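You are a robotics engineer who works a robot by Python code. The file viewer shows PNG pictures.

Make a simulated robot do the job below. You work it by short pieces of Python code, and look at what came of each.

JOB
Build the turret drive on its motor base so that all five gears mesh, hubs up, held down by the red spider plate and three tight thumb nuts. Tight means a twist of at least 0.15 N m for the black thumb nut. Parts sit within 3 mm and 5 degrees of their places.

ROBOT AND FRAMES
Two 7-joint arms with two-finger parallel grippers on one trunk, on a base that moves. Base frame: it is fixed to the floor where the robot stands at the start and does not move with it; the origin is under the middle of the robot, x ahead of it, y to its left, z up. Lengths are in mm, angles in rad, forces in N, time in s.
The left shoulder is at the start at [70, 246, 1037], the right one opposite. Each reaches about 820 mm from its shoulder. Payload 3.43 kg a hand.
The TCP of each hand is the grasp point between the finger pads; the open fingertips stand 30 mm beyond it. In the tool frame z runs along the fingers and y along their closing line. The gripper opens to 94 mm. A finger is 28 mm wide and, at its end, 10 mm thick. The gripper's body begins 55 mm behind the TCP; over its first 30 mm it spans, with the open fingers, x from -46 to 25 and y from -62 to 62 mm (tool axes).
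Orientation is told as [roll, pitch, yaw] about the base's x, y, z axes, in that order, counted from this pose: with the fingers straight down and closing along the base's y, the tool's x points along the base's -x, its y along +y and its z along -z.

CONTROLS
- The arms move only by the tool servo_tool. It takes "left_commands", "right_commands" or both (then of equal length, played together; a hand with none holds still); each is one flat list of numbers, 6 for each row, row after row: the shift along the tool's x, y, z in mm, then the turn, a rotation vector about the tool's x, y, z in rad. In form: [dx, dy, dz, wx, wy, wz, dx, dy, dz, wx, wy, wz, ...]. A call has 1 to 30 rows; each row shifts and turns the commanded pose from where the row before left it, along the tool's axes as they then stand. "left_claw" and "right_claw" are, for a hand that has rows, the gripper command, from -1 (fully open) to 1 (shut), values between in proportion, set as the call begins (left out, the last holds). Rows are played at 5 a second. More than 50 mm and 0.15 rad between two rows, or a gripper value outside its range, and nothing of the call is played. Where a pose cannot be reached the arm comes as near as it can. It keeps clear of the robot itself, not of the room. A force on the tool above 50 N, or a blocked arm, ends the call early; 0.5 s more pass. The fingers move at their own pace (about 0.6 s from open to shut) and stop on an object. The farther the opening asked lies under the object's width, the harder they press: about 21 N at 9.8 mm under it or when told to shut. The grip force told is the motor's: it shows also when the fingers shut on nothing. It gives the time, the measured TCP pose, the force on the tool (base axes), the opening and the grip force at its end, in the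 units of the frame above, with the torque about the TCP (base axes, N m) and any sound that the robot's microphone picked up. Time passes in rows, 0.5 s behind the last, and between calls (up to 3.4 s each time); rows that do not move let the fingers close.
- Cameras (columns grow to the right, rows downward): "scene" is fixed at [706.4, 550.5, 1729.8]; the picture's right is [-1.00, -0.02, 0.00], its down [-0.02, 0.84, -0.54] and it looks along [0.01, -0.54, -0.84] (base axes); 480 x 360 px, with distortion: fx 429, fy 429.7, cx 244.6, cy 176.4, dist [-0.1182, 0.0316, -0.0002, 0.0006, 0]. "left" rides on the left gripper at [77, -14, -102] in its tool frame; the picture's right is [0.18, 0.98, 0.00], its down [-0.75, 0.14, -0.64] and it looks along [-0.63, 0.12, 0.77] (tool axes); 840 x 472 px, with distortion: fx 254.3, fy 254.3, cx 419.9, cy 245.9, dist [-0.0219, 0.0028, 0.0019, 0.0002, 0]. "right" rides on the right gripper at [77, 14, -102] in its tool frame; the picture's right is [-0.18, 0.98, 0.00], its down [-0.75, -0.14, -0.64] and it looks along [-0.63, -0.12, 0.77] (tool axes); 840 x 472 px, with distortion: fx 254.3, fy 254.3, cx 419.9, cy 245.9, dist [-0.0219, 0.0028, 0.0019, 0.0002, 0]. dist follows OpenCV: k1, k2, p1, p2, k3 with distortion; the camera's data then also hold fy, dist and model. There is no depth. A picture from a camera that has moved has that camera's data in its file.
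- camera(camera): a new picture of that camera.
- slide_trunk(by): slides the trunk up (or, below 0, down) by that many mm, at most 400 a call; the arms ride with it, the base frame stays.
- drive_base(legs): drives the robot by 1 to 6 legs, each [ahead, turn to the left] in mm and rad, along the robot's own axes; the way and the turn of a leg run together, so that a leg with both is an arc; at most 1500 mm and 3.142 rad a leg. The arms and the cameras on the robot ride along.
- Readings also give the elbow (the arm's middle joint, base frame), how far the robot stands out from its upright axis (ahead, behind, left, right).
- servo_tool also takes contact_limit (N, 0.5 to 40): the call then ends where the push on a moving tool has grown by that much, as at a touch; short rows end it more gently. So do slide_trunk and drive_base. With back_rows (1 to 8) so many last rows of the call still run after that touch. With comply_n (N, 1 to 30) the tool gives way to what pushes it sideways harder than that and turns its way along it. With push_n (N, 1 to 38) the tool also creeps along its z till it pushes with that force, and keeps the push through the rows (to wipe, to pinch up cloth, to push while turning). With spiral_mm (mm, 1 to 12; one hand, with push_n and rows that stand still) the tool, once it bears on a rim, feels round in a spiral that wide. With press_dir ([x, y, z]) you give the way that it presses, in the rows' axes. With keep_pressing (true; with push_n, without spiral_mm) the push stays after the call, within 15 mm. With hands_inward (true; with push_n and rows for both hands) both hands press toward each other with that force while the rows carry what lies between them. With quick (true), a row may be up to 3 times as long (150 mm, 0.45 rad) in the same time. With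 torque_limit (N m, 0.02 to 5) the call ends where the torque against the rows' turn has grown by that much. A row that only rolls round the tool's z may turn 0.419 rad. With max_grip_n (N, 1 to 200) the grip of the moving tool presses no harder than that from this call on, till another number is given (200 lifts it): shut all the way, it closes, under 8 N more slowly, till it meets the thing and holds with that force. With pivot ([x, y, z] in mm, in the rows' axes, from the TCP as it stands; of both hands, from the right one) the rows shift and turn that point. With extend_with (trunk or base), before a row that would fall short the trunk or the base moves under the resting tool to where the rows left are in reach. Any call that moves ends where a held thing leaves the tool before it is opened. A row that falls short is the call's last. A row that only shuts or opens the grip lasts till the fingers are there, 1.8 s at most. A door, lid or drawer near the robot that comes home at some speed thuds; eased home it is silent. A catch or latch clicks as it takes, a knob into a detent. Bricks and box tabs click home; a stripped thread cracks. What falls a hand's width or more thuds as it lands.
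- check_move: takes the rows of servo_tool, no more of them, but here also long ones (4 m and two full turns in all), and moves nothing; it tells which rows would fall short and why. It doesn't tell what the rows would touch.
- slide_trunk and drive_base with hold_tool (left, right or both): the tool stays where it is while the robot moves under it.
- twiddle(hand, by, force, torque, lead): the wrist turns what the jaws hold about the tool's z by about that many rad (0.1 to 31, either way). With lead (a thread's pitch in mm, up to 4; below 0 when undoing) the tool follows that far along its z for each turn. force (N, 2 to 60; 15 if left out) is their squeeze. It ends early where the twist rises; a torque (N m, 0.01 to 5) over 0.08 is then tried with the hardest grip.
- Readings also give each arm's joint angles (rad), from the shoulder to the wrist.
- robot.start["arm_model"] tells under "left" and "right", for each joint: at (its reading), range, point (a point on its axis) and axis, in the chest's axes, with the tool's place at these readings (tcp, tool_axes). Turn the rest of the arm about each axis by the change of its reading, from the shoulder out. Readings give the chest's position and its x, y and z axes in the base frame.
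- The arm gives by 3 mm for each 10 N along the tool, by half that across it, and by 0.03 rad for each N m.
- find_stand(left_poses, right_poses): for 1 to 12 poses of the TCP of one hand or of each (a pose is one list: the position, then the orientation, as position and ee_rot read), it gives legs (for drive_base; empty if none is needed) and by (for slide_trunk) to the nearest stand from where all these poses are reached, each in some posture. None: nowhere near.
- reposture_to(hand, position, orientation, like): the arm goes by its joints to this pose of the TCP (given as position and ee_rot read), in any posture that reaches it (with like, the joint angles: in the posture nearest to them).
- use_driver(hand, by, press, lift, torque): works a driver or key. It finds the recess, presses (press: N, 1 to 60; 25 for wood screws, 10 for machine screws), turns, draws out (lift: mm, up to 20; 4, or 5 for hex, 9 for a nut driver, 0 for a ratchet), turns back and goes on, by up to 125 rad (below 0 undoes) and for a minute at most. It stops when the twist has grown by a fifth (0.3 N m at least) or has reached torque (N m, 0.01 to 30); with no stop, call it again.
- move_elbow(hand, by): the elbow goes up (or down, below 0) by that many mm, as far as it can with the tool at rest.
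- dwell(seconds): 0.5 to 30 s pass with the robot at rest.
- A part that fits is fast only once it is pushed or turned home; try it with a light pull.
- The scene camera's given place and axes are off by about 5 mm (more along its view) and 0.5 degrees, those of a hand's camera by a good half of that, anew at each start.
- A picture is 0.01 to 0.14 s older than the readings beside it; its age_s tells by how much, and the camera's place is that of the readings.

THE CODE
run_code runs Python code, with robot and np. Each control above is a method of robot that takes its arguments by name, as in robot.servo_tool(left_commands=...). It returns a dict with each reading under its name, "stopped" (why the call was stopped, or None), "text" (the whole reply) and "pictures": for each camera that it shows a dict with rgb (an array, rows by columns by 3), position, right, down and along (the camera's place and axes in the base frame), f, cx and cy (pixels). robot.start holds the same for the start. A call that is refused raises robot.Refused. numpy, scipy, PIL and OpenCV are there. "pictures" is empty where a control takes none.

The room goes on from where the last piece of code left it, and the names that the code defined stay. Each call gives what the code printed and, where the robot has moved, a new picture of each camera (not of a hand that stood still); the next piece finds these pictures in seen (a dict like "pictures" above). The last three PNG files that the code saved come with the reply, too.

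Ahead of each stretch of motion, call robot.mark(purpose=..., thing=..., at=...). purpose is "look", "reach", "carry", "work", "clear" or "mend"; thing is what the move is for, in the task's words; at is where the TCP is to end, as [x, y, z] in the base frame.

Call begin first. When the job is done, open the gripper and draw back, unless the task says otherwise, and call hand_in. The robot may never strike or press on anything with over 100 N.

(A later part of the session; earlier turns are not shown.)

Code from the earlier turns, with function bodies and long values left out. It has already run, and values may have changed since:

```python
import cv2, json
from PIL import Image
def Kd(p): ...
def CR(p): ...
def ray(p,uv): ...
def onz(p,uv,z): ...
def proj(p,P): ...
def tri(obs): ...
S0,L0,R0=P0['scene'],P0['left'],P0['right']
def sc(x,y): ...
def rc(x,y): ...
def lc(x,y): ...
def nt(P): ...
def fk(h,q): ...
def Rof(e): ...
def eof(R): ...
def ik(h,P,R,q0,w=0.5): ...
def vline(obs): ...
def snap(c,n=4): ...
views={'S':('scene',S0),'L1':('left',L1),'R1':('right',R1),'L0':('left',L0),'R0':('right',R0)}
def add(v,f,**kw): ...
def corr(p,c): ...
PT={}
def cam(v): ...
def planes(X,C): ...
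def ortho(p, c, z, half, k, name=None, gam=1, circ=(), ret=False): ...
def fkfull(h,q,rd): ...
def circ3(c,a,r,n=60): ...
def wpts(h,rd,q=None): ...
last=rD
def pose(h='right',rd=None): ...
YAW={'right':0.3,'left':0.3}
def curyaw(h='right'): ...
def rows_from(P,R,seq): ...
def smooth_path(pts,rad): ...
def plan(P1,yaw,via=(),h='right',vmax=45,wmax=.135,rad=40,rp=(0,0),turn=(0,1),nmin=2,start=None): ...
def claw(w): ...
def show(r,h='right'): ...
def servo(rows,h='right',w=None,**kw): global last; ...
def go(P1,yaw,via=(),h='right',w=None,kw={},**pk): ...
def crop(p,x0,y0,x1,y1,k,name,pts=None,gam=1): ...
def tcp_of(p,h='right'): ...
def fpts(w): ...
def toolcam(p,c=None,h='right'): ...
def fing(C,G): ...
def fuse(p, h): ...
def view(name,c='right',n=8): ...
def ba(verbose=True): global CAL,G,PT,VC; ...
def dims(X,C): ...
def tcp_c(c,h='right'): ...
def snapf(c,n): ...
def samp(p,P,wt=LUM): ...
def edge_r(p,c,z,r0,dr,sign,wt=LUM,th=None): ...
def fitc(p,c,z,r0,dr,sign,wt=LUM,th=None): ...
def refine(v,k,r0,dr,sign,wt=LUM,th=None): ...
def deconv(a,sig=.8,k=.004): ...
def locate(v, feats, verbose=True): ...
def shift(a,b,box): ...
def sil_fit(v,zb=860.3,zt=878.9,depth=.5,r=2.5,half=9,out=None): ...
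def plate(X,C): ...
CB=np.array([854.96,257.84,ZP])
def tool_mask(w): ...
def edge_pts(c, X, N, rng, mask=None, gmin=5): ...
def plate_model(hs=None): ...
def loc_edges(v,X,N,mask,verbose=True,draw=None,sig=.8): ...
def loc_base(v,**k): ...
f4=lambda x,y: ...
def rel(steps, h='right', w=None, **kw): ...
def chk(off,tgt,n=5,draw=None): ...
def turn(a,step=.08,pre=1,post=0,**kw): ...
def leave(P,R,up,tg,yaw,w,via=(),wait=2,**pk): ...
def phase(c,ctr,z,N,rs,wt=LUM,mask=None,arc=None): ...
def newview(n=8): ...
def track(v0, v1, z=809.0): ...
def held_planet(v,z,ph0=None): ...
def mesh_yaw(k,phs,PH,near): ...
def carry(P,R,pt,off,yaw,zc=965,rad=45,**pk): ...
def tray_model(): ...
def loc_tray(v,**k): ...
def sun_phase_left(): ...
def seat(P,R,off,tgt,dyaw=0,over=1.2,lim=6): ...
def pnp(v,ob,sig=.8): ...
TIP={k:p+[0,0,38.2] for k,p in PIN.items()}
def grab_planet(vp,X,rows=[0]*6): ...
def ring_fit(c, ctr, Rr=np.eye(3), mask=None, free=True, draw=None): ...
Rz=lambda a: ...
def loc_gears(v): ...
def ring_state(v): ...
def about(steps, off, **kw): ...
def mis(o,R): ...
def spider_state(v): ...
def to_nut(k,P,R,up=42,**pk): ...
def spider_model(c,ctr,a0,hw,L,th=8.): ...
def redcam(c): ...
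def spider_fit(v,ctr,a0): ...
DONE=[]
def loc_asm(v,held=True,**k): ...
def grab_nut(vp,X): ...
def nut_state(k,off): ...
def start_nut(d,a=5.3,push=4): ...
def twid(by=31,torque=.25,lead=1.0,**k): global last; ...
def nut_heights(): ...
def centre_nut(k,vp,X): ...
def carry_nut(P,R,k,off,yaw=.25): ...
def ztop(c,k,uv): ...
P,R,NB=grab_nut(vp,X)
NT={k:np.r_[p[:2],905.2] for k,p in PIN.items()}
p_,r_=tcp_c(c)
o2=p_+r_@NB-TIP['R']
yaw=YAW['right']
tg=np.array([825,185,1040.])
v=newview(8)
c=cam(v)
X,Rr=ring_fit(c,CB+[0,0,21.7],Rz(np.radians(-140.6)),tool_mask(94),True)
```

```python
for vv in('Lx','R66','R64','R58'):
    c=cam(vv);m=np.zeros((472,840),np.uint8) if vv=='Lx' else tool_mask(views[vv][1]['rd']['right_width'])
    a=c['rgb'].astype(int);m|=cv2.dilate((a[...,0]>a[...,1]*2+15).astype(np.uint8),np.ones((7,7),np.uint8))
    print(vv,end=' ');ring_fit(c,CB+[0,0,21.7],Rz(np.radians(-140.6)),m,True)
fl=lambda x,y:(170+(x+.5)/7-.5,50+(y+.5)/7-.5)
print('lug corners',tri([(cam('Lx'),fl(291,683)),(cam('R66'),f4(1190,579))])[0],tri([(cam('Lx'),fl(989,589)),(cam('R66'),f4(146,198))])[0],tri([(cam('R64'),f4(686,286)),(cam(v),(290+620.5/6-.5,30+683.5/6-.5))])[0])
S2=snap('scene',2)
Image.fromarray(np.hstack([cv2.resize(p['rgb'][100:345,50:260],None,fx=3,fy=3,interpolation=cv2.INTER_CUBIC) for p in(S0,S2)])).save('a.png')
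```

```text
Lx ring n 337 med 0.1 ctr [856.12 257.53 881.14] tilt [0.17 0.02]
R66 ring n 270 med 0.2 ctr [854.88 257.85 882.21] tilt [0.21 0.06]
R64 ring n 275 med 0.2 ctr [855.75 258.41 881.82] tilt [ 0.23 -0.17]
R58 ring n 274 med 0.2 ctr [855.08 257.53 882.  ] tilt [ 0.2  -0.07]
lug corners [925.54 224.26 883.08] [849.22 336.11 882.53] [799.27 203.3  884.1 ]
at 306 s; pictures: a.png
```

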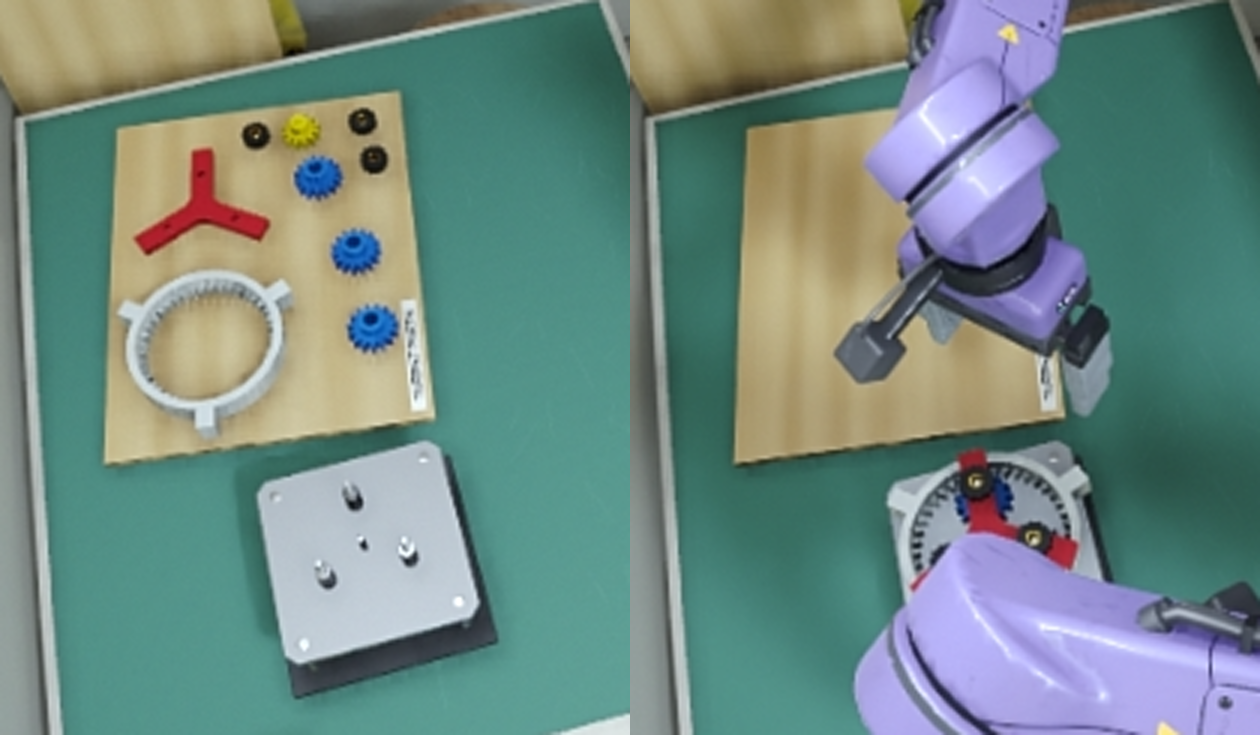

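Request:
hand_in()

```text
Handed in.
```

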